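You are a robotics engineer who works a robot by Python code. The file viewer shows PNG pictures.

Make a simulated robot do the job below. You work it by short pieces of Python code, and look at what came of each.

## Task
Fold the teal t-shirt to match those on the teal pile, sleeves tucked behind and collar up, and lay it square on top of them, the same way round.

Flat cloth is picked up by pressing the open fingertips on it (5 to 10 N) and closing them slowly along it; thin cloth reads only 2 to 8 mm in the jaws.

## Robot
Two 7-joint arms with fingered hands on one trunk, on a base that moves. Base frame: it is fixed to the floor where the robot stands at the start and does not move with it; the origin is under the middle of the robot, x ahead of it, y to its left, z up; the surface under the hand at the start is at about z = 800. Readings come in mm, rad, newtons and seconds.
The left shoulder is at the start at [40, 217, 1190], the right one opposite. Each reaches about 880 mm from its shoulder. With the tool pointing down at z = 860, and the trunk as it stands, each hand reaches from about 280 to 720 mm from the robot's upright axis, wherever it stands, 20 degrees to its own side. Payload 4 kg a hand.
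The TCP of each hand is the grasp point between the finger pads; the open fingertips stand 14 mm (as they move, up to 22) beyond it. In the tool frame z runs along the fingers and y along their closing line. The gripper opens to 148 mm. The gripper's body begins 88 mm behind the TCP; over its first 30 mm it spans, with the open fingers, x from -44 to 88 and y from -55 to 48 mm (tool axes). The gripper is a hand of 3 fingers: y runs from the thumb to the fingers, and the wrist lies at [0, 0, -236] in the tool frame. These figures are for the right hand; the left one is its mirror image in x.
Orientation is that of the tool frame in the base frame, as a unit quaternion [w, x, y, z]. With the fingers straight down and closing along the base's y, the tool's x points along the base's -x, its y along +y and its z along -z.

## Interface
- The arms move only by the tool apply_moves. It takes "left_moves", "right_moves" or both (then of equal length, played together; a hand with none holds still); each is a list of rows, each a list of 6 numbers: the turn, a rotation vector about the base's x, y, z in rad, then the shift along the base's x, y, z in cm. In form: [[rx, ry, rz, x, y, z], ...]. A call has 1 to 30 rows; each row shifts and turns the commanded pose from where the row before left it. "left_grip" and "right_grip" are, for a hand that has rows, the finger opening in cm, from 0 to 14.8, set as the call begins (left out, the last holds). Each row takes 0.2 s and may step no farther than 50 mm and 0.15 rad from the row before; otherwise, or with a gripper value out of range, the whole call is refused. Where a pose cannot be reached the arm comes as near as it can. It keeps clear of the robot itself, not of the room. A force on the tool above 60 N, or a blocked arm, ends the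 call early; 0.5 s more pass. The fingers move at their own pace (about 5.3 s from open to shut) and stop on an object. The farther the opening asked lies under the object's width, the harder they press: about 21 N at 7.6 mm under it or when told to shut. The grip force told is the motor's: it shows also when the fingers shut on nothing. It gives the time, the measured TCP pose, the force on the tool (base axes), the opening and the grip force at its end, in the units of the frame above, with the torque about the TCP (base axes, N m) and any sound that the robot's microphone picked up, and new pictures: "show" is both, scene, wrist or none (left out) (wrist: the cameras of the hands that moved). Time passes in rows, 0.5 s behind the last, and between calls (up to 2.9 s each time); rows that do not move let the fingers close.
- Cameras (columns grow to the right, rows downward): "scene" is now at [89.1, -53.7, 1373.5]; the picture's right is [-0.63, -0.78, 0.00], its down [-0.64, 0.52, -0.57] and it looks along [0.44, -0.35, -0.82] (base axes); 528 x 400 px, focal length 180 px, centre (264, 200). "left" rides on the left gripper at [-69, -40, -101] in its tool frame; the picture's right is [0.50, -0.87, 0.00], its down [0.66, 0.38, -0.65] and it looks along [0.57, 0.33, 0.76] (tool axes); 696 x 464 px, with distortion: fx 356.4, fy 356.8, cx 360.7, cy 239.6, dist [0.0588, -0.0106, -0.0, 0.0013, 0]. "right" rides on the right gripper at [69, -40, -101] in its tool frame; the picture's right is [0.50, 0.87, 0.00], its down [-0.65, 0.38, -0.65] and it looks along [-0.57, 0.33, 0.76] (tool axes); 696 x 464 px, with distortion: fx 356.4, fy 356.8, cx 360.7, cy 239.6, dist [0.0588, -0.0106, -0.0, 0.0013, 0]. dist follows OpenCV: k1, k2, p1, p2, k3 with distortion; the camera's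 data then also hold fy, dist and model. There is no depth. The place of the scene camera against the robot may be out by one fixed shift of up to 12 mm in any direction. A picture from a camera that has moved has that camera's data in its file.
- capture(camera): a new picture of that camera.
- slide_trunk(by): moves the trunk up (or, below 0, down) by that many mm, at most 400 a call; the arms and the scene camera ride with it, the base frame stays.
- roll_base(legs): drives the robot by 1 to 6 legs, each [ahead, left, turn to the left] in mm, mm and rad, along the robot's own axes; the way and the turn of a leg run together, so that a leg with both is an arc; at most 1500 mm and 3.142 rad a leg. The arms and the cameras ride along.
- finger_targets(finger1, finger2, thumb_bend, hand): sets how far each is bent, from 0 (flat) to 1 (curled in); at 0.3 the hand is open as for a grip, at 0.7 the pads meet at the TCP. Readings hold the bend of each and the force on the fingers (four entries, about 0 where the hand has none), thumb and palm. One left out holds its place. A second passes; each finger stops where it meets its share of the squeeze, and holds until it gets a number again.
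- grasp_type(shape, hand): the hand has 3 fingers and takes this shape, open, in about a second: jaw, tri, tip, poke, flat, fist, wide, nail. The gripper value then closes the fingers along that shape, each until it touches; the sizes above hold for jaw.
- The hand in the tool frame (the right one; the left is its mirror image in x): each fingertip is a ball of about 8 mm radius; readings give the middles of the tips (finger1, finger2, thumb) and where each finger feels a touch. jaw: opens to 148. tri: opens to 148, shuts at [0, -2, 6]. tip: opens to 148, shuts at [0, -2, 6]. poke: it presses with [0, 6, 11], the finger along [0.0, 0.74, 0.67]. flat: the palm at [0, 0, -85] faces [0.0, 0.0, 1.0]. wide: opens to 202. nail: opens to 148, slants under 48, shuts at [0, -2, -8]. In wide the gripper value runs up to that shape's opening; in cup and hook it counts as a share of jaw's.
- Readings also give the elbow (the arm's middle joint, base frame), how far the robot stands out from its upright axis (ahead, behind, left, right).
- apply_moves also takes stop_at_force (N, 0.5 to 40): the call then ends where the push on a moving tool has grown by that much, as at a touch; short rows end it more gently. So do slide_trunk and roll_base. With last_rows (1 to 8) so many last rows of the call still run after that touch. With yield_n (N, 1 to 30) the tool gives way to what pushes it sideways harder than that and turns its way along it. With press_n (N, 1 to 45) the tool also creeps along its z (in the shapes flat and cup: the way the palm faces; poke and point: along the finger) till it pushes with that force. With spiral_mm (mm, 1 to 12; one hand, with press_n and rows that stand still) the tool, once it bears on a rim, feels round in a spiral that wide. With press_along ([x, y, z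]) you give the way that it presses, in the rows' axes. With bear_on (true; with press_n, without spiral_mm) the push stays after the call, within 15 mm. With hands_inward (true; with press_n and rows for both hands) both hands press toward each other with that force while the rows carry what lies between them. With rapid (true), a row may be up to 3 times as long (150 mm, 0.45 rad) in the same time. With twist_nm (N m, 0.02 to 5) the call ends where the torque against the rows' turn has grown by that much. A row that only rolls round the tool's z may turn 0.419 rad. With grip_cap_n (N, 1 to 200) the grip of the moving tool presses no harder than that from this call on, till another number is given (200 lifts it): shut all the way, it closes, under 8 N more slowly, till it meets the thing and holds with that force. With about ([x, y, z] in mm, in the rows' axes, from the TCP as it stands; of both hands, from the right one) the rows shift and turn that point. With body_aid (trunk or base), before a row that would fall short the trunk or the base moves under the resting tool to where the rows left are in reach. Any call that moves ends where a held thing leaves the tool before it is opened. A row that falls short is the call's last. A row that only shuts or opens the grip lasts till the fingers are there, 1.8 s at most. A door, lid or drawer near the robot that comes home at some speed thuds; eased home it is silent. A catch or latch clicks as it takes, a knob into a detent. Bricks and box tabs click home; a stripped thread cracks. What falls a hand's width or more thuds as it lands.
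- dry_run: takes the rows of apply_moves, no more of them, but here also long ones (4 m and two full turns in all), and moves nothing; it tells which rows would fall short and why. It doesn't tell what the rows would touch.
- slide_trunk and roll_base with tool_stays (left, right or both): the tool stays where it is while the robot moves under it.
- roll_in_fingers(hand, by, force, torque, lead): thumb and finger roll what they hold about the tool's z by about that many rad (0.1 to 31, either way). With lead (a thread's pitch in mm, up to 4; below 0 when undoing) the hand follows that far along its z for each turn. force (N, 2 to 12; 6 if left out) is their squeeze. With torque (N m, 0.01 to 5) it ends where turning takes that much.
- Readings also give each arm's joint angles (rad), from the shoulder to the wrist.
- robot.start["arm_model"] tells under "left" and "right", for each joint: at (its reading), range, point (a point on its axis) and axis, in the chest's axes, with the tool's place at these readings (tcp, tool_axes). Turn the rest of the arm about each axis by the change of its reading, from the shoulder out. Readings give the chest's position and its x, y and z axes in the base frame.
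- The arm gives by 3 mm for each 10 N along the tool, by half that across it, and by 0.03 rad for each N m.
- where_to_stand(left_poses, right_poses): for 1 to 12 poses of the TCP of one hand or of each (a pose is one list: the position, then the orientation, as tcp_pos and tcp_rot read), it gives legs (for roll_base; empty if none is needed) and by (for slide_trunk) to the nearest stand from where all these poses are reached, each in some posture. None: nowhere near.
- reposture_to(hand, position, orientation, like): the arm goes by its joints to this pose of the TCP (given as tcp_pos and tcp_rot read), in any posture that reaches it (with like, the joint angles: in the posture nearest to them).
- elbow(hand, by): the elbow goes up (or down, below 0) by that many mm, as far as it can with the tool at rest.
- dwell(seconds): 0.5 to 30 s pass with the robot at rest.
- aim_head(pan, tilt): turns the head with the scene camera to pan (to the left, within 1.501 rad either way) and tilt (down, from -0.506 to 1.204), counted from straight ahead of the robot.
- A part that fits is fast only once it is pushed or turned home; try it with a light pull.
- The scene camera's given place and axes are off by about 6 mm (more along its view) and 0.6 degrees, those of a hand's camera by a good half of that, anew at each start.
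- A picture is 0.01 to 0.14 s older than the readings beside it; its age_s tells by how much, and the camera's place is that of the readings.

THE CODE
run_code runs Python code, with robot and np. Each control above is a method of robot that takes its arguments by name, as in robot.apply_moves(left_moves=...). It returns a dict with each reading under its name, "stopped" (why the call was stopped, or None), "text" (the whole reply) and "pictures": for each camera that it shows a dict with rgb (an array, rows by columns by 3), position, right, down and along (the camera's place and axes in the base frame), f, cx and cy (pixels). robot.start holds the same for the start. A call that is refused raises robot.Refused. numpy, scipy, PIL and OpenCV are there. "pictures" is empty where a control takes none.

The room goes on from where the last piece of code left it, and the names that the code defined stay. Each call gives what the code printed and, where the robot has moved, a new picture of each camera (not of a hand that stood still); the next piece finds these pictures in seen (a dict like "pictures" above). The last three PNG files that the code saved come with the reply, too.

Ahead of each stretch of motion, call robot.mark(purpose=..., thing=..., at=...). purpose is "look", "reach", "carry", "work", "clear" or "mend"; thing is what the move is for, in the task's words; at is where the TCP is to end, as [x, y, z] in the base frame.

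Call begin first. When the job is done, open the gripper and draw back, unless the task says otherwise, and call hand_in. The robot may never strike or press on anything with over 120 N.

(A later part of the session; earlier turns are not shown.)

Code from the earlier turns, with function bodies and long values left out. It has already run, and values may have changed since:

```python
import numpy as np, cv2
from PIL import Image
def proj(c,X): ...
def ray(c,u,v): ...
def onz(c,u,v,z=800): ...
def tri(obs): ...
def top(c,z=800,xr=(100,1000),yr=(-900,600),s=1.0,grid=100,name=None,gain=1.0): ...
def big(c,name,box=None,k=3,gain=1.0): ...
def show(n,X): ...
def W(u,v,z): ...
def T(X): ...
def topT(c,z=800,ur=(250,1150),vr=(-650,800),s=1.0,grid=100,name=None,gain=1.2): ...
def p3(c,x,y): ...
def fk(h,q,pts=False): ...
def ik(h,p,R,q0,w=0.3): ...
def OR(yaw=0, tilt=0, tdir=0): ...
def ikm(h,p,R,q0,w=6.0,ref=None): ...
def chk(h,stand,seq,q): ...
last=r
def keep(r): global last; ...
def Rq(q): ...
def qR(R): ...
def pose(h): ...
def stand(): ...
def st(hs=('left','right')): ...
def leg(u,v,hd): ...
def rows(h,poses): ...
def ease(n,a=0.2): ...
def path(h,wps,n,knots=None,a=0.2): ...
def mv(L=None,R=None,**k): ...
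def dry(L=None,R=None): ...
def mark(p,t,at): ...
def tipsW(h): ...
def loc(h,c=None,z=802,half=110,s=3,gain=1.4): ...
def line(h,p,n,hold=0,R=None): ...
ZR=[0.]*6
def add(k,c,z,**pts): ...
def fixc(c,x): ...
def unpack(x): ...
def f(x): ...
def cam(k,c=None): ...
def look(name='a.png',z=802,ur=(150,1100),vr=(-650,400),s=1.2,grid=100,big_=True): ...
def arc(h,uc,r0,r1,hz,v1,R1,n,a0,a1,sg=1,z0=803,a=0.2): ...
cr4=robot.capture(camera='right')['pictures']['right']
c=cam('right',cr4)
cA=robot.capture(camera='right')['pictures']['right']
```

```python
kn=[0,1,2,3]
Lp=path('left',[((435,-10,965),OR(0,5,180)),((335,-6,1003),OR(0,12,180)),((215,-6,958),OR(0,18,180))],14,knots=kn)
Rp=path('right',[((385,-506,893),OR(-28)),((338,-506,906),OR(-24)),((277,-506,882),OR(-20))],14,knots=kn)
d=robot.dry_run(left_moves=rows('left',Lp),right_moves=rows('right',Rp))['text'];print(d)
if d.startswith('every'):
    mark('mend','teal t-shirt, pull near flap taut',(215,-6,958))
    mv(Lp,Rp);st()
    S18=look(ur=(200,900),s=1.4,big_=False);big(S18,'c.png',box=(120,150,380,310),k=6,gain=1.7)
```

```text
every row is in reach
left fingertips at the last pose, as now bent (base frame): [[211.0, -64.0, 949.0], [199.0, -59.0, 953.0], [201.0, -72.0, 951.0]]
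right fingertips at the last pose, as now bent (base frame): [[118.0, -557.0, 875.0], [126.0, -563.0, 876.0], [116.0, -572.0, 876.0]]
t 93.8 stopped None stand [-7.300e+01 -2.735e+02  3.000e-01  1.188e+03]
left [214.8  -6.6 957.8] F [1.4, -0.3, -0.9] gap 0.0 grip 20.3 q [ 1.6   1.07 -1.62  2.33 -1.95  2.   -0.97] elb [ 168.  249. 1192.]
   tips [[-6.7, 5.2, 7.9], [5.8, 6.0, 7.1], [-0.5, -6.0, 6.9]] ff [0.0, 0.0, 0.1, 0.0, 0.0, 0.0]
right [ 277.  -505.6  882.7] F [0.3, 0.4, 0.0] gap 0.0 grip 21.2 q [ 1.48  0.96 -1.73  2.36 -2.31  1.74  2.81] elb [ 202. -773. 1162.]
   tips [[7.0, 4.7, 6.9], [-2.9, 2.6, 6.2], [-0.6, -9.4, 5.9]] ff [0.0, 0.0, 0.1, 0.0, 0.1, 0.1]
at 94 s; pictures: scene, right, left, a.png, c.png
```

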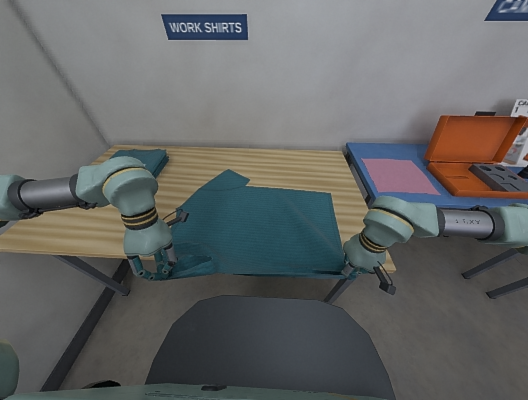

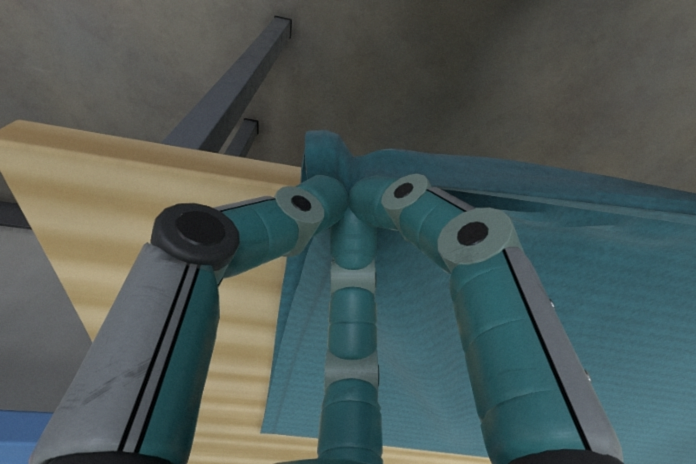

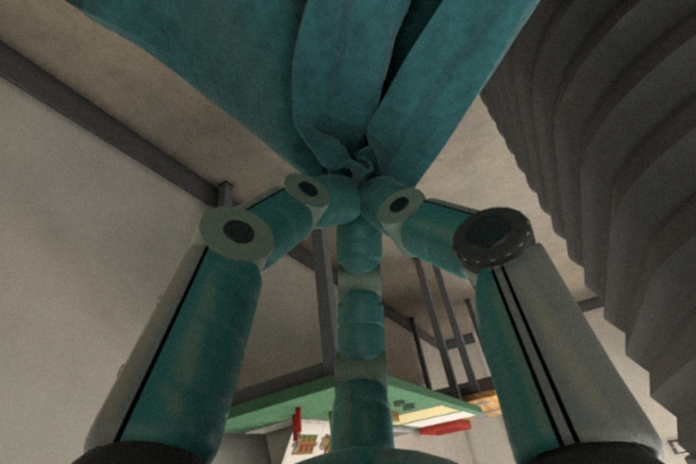

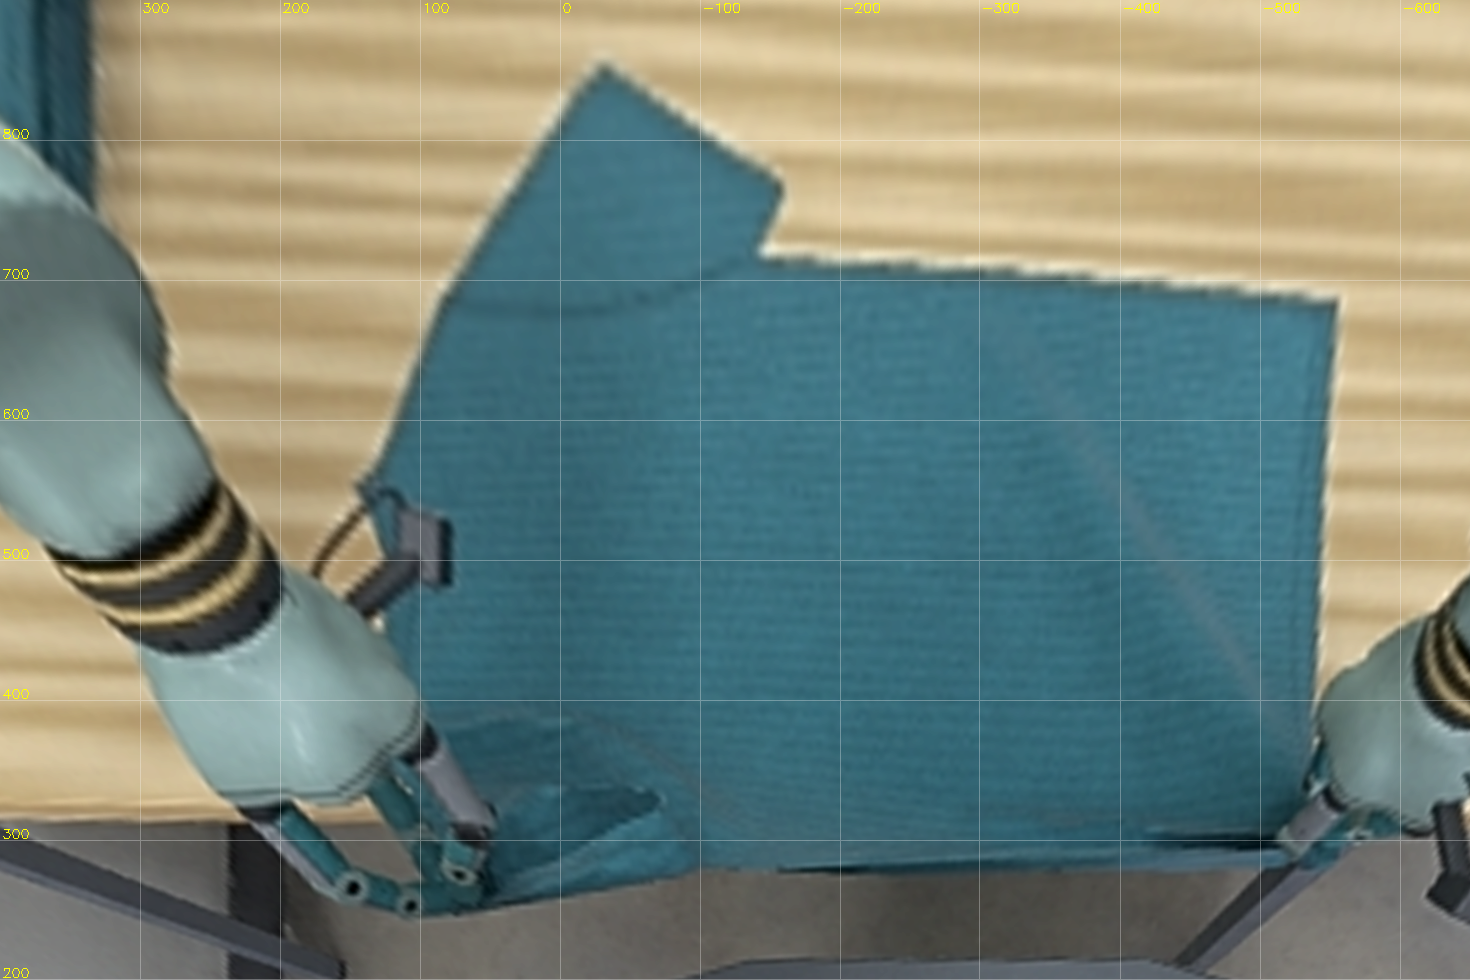

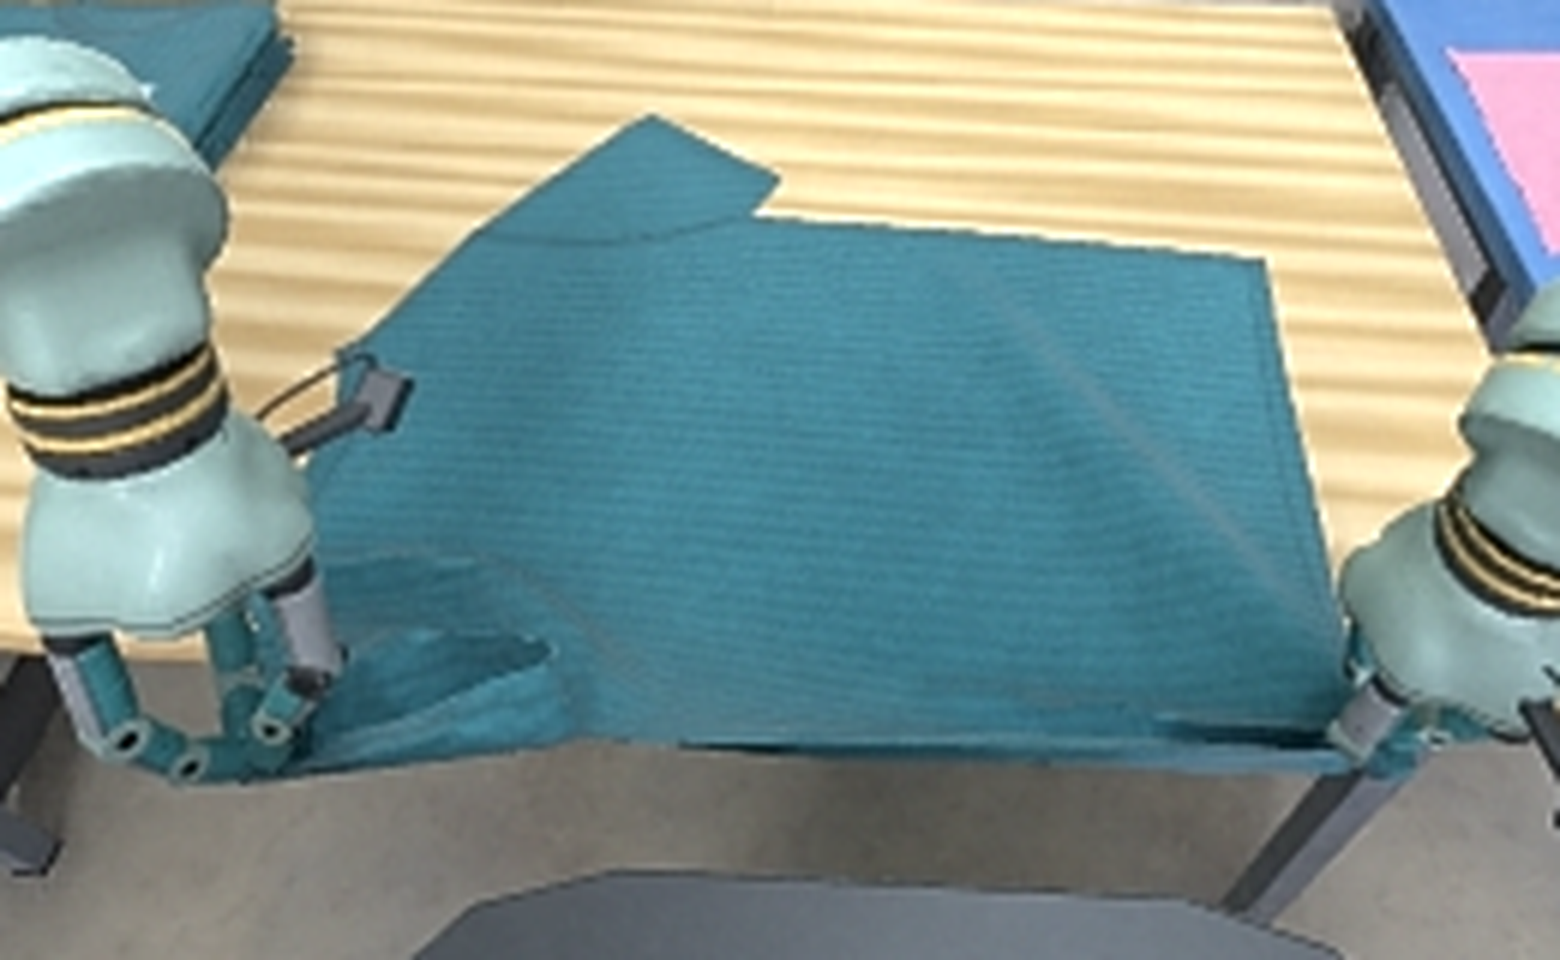

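```python
kn=[0,1,2,3,3.8]
Lp=path('left',[((295,-8,980),OR(0,12,180)),((385,-12,972),OR(0,5,180)),((468,-16,912),OR()),((505,-20,842),OR())],17,knots=kn)
Rp=path('right',[((300,-506,880),OR(-20)),((328,-507,871),OR(-20)),((352,-509,853),OR(-20)),((364,-510,834),OR(-20))],17,knots=kn)
mark('work','teal t-shirt, fold near side and sleeve',(505,-20,842))
mv(Lp,Rp);st()
S19=look(ur=(200,900),s=1.4,big_=False);big(S19,'c.png',box=(120,150,380,310),k=6,gain=1.7)
```

```text
t 97.8 stopped None stand [-7.300e+01 -2.735e+02  3.000e-01  1.189e+03]
left [505.9 -19.8 842.3] F [0.0, -0.2, 0.2] gap 0.0 grip 20.9 q [ 1.42  0.62 -1.66  1.33 -2.14  1.63 -1.35] elb [ 275.  134. 1140.]
   tips [[-6.7, 5.2, 7.9], [5.8, 6.0, 7.1], [-0.5, -6.0, 6.9]] ff [0.1, 0.1, 0.0, 0.0, 0.0, 0.0]
right [ 363.7 -510.3  834. ] F [-0.4, 0.0, 0.4] gap 0.0 grip 20.5 q [ 1.41  0.86 -1.75  2.   -2.28  1.6   2.62] elb [ 227. -747. 1142.]
   tips [[7.0, 4.7, 6.9], [-2.9, 2.6, 6.2], [-0.6, -9.4, 5.9]] ff [0.1, 0.0, 0.0, 0.0, 0.0, 0.1]
at 98 s; pictures: scene, right, left, a.png, c.png
```

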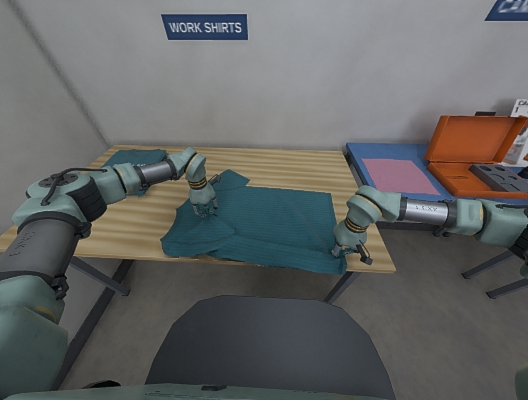

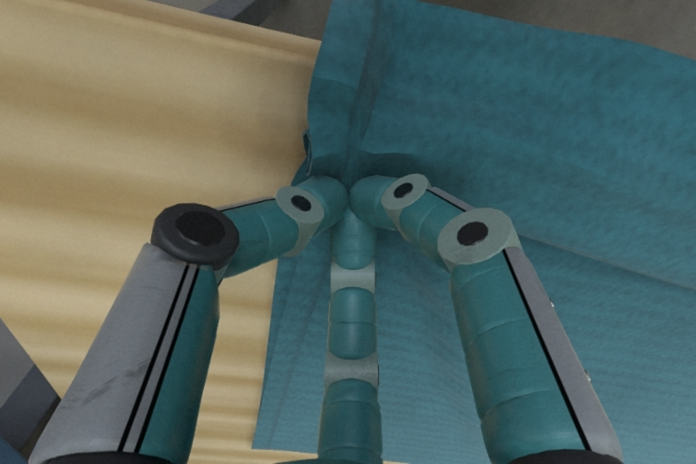

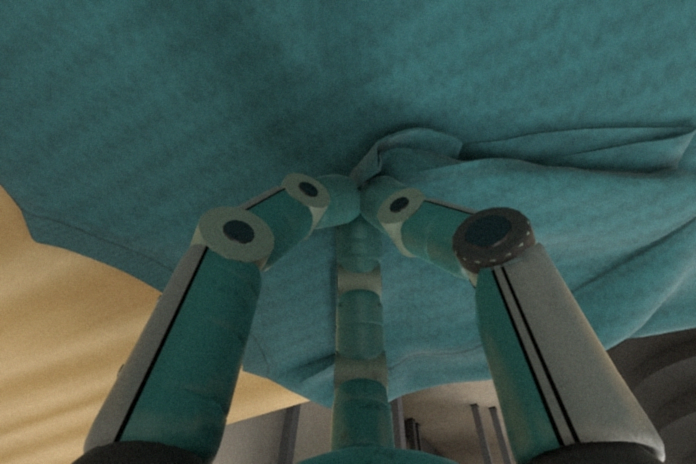

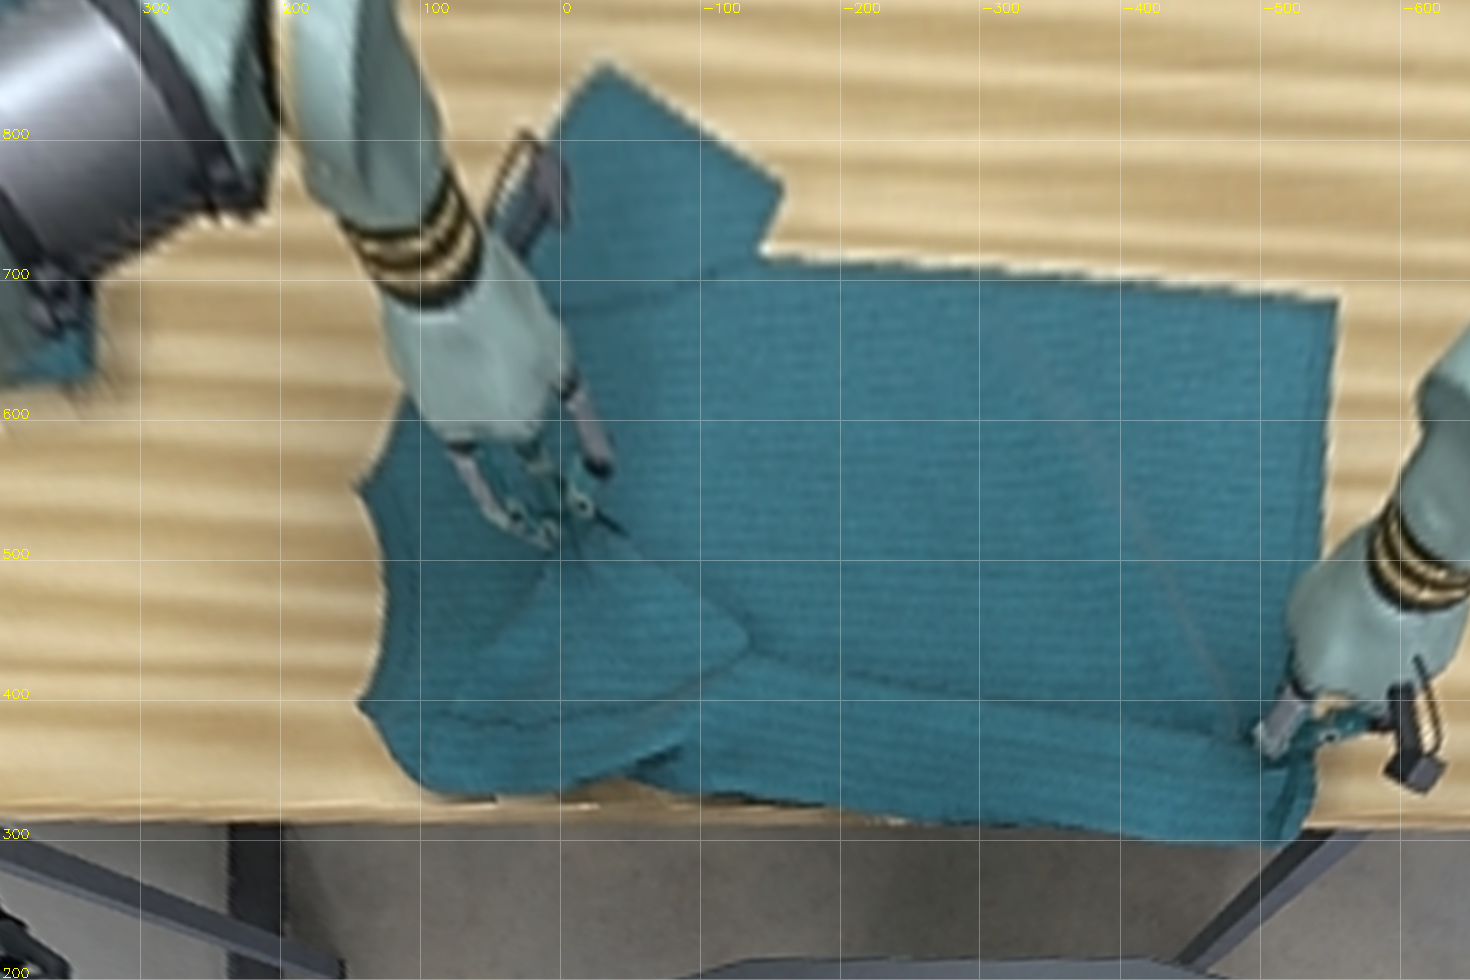

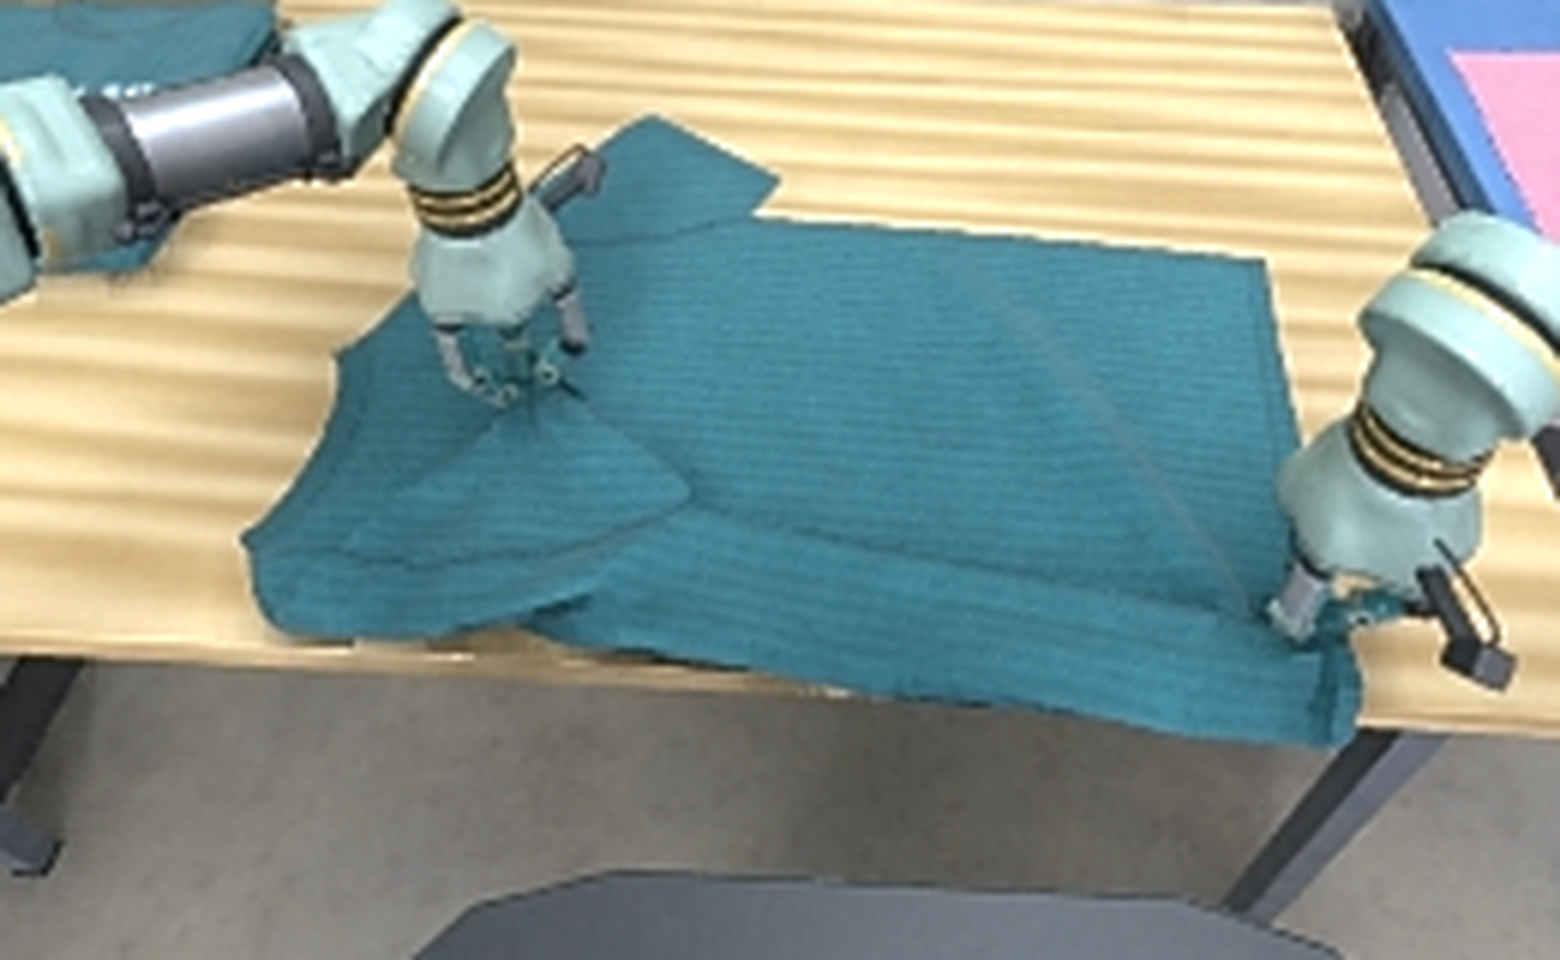

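```python
mark('work','teal t-shirt, fold near side and sleeve',(527,-24,822))
mv(L=path('left',[((523,-24,834),None),((527,-24,822),None)],5),R=path('right',[((381,-511,831),None),((385,-511,823),None)],5));st()
mark('clear','teal t-shirt, near side',(545,-24,880))
pl,pr=pose('left'),pose('right')
mv(L=[pl]*6+[(pl[0]+[a,0,z],None) for a,z in ((0,8),(2,22),(8,42),(18,58))],R=[pr]*6+[(pr[0]+[a,0,z],None) for a,z in ((0,8),(2,22),(8,42),(18,58))],left_grip=3.2,right_grip=3.2);st()
S20=look(ur=(200,900),s=1.4,big_=False);big(S20,'c.png',box=(120,150,380,310),k=6,gain=1.7)
```

```text
t 99.9 stopped None stand [-7.3000e+01 -2.7350e+02  3.0000e-01  1.1891e+03]
left [526.6 -24.2 822.7] F [-0.2, 0.4, 1.6] gap 0.0 grip 21.5 q [ 1.39  0.55 -1.66  1.17 -2.12  1.6  -1.41] elb [ 288.  110. 1128.]
   tips [[-6.7, 5.2, 7.9], [5.8, 6.0, 7.1], [-0.5, -6.0, 6.9]] ff [0.0, 0.0, 0.1, 0.1, 0.1, 0.1]
right [ 384.3 -511.3  823.8] F [-0.8, 0.5, 1.8] gap 0.0 grip 20.9 q [ 1.39  0.83 -1.74  1.9  -2.26  1.57  2.57] elb [ 234. -739. 1137.]
   tips [[7.0, 4.7, 6.9], [-2.9, 2.6, 6.2], [-0.6, -9.4, 5.9]] ff [0.1, 0.0, 0.0, 0.1, 0.0, 0.0]
t 103.3 stopped None stand [-7.300e+01 -2.735e+02  3.000e-01  1.189e+03]
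left [544.9 -23.9 879.9] F [-0.3, -0.1, -0.2] gap 34.2 grip 0.2 q [ 1.5   0.53 -1.68  1.12 -2.08  1.7  -1.49] elb [ 296.  103. 1163.]
   tips [[-20.6, 12.2, 5.7], [19.4, 12.2, 6.4], [0.0, -23.9, 5.2]] ff [0.0, 0.0, 0.0, 0.1, 0.0, 0.1]
right [ 402.6 -511.5  880.8] F [-0.1, -0.1, 0.0] gap 32.5 grip 0.0 q [ 1.52  0.83 -1.74  1.89 -2.17  1.66  2.49] elb [ 240. -737. 1172.]
   tips [[21.4, 12.1, 6.9], [-21.2, 12.0, 5.1], [0.0, -23.7, 5.6]] ff [0.0, 0.1, 0.0, 0.0, 0.0, 0.0]
at 103 s; pictures: scene, right, left, a.png, c.png
```

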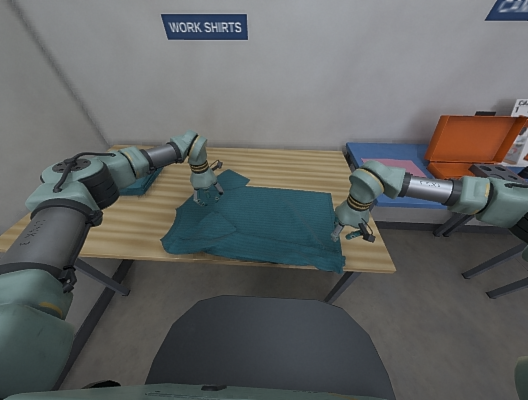

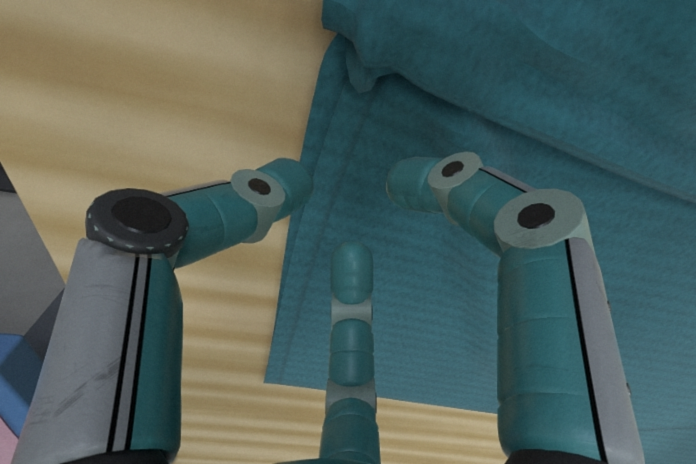

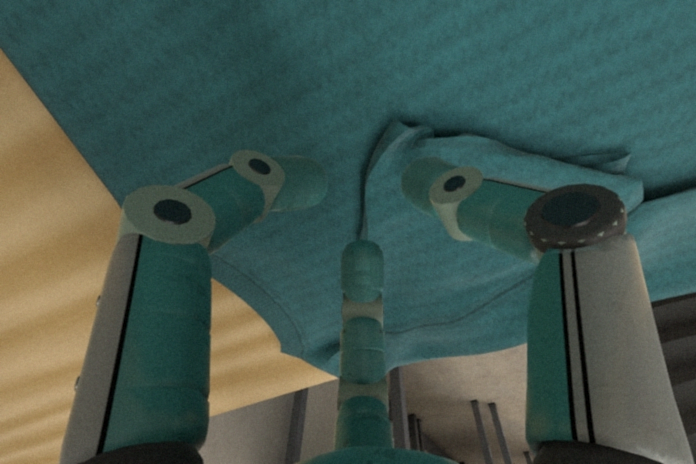

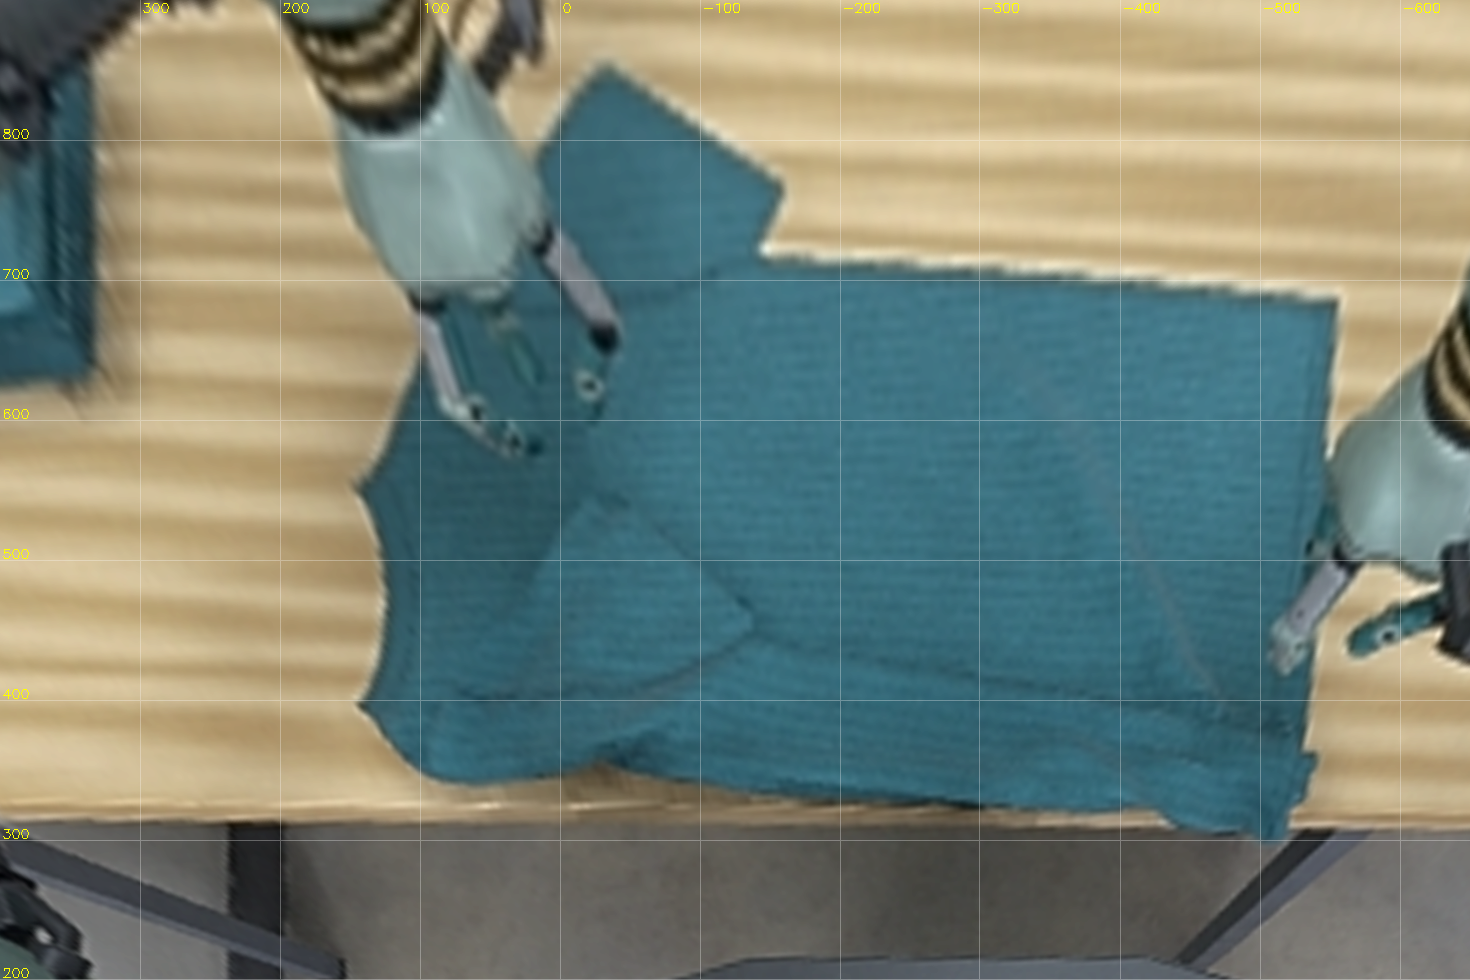

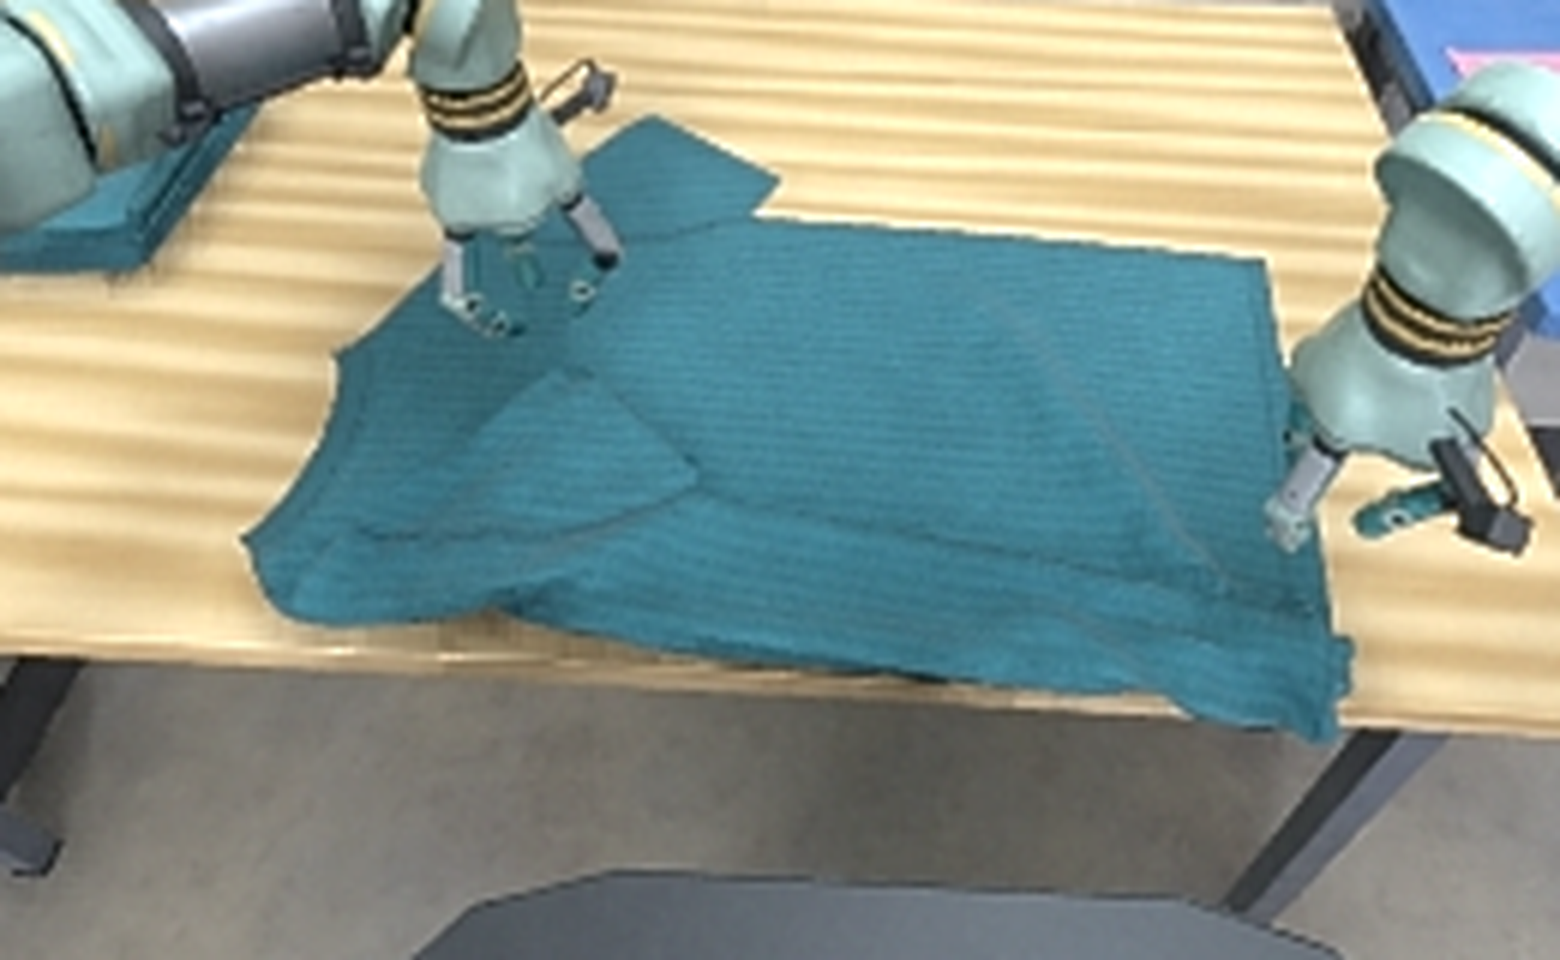

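```python
mark('reach','teal t-shirt, far sleeve and hem corner',(703,-12,880))
keep(robot.roll_base(legs=[leg(82,-264,0)]));st();print(last['text'][:200])
keep(robot.slide_trunk(by=-90,tool_stays='both'));st()
S21=look(ur=(200,900),s=1.4)
```

```text
t 105.7 stopped None stand [ 7.580e+01 -2.681e+02 -2.000e-01  1.189e+03]
left [698.1 -18.2 880.6] F [-0.2, 0.3, -0.1] gap 34.2 grip 0.0 q [ 1.5   0.53 -1.68  1.13 -2.08  1.7  -1.49] elb [ 450.  111. 1163.]
   tips [[-20.6, 12.2, 5.7], [19.4, 12.2, 6.4], [0.0, -23.9, 5.2]] ff [0.0, 0.0, 0.0, 0.0, 0.1, 0.0]
right [ 552.6 -505.1  881.2] F [-0.2, 0.1, 0.1] gap 32.5 grip 0.1 q [ 1.52  0.83 -1.74  1.89 -2.17  1.66  2.49] elb [ 390. -730. 1172.]
   tips [[21.4, 12.1, 6.9], [-21.2, 12.0, 5.1], [0.0, -23.7, 5.6]] ff [0.0, 0.0, 0.1, 0.0, 0.1, 0.0]
time_s: 105.7
left_tcp_pos: [664.2, -215.7, 880.6]
left_tcp_rot: [-0.001, 0.144, 0.99, 0.002]
left_contact_force: [-0.2, 0.3, -0.1]
left_wrist_torque: [-0.05, 0.0, 0.01]
left_finger_gap: 34.2
left_gri
t 107.7 stopped None stand [ 7.5700e+01 -2.6800e+02 -2.0000e-01  1.1017e+03]
left [698.3 -18.6 880.7] F [0.2, -0.3, -0.2] gap 34.2 grip 0.2 q [ 1.66  0.54 -1.7   1.15 -2.06  1.85 -1.55] elb [ 448.  114. 1129.]
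   tips [[-20.6, 12.2, 5.7], [19.4, 12.2, 6.4], [0.0, -23.9, 5.2]] ff [0.0, 0.1, 0.0, 0.0, 0.0, 0.1]
right [ 553.1 -505.3  881.7] F [-0.1, 0.1, -0.3] gap 32.3 grip 0.0 q [ 1.7   0.84 -1.7   1.91 -2.08  1.83  2.41] elb [ 385. -733. 1134.]
   tips [[21.4, 12.1, 6.9], [-21.2, 12.0, 5.1], [0.0, -23.7, 5.6]] ff [0.1, 0.1, 0.1, 0.0, 0.1, 0.0]
at 108 s; pictures: scene, right, left, a.png, s.png
```

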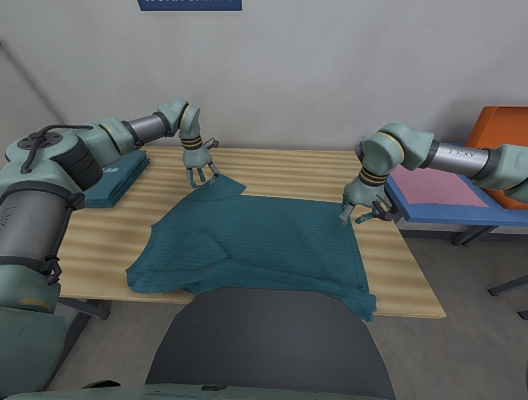

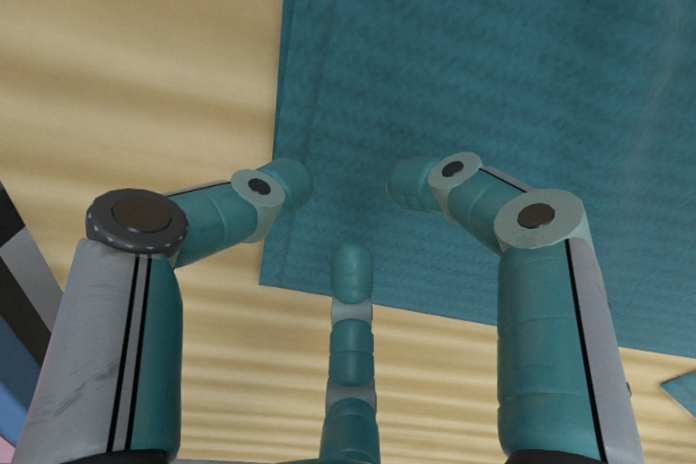

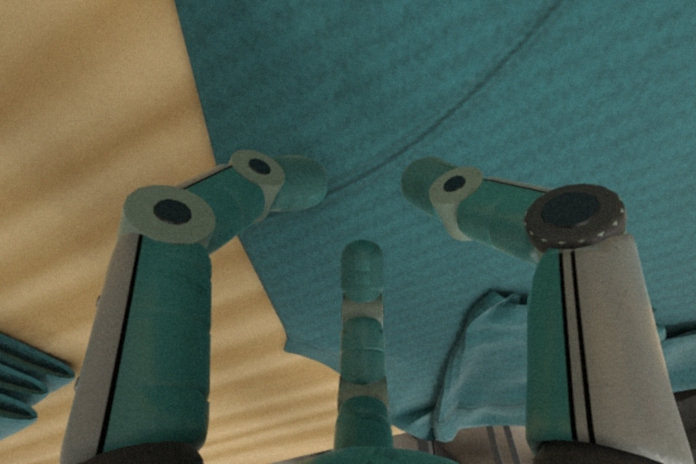

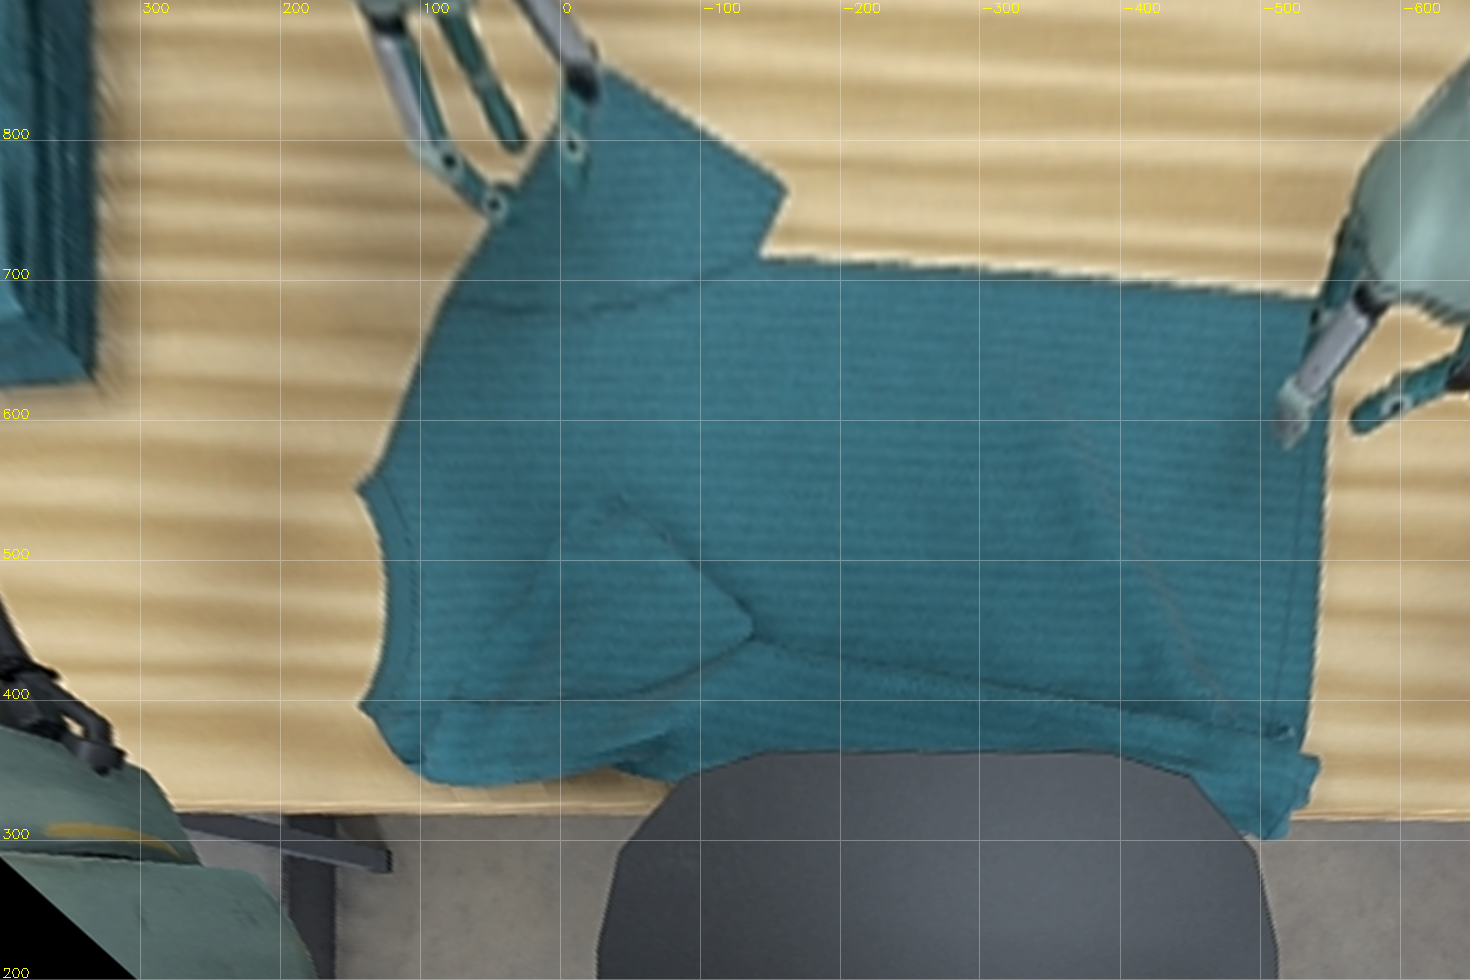

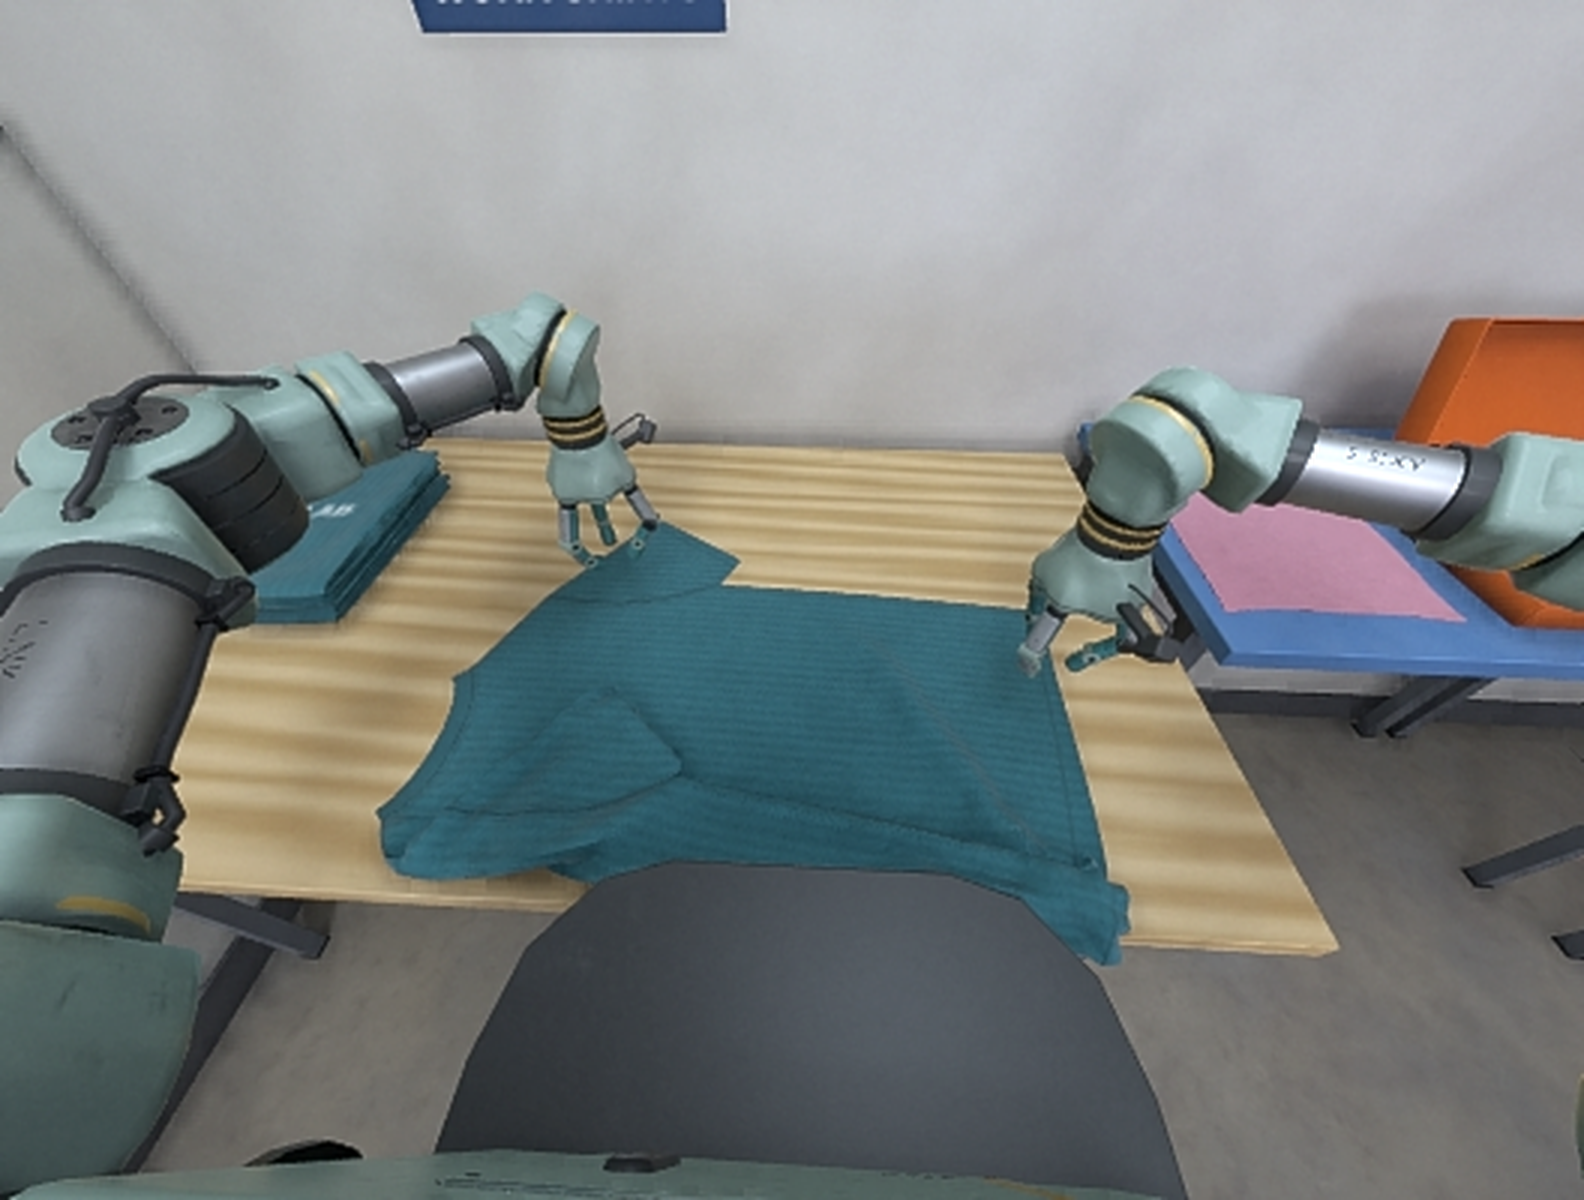

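```python
Lp=path('left',[((790,-36,865),OR(-22,16,0)),((838,-41,836),OR(-30,25,0))],10)
Rp=path('right',[((650,-522,862),OR(-30)),((690,-527,834),OR(-34))],10)
d=robot.dry_run(left_moves=rows('left',Lp),right_moves=rows('right',Rp))['text'];print(d)
if d.startswith('every'):
    mark('reach','teal t-shirt, far sleeve and hem corner',(838,-41,836))
    mv(Lp,Rp);st()
    cl=robot.capture(camera='left')['pictures']['left'];cr=robot.capture(camera='right')['pictures']['right']
    Image.fromarray(np.hstack([loc('left',cam('left',cl),z=803,gain=1.8,half=80,s=5),loc('right',cam('right',cr),z=803,gain=1.5,half=80,s=5)])).save('a.png')
    print([np.round(T(x),1) for x in tipsW('left')],[np.round(T(x),1) for x in tipsW('right')])
```

```text
every row is in reach
left fingertips at the last pose, as now bent (base frame): [[815.0, -283.0, 841.0], [791.0, -254.0, 825.0], [778.0, -293.0, 826.0]]
right fingertips at the last pose, as now bent (base frame): [[508.0, -677.0, 827.0], [535.0, -710.0, 827.0], [494.0, -716.0, 827.0]]
t 110.6 stopped None stand [ 7.5700e+01 -2.6800e+02 -2.0000e-01  1.1017e+03]
left [838.6 -40.3 835.5] F [-1.4, 0.1, 1.0] gap 34.4 grip 0.0 q [ 1.51  0.37 -1.62  0.82 -2.14  1.28 -1.92] elb [ 472.   55. 1079.]
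   tips [[-20.6, 12.2, 5.7], [19.4, 12.2, 6.4], [0.0, -23.9, 5.2]] ff [0.0, 0.1, 0.0, 0.0, 0.0, 0.1]
right [ 690.5 -527.   833.4] F [-0.4, 0.2, 0.4] gap 32.3 grip 0.0 q [ 1.58  0.59 -1.7   1.2  -2.06  1.75  2.23] elb [ 441. -660. 1103.]
   tips [[21.4, 12.1, 6.9], [-21.2, 12.0, 5.1], [0.0, -23.7, 5.6]] ff [0.0, 0.0, 0.1, 0.0, 0.0, 0.1]
[array([862.7, -39.9, 840.5]), array([831.5, -20. , 825.2]), array([830. , -61. , 825.7])] [array([ 679.5, -505. ,  826.5]), array([ 714.8, -528.8,  828.3]), array([ 677.3, -546.7,  827.8])]
at 111 s; pictures: scene, right, left, a.png
```

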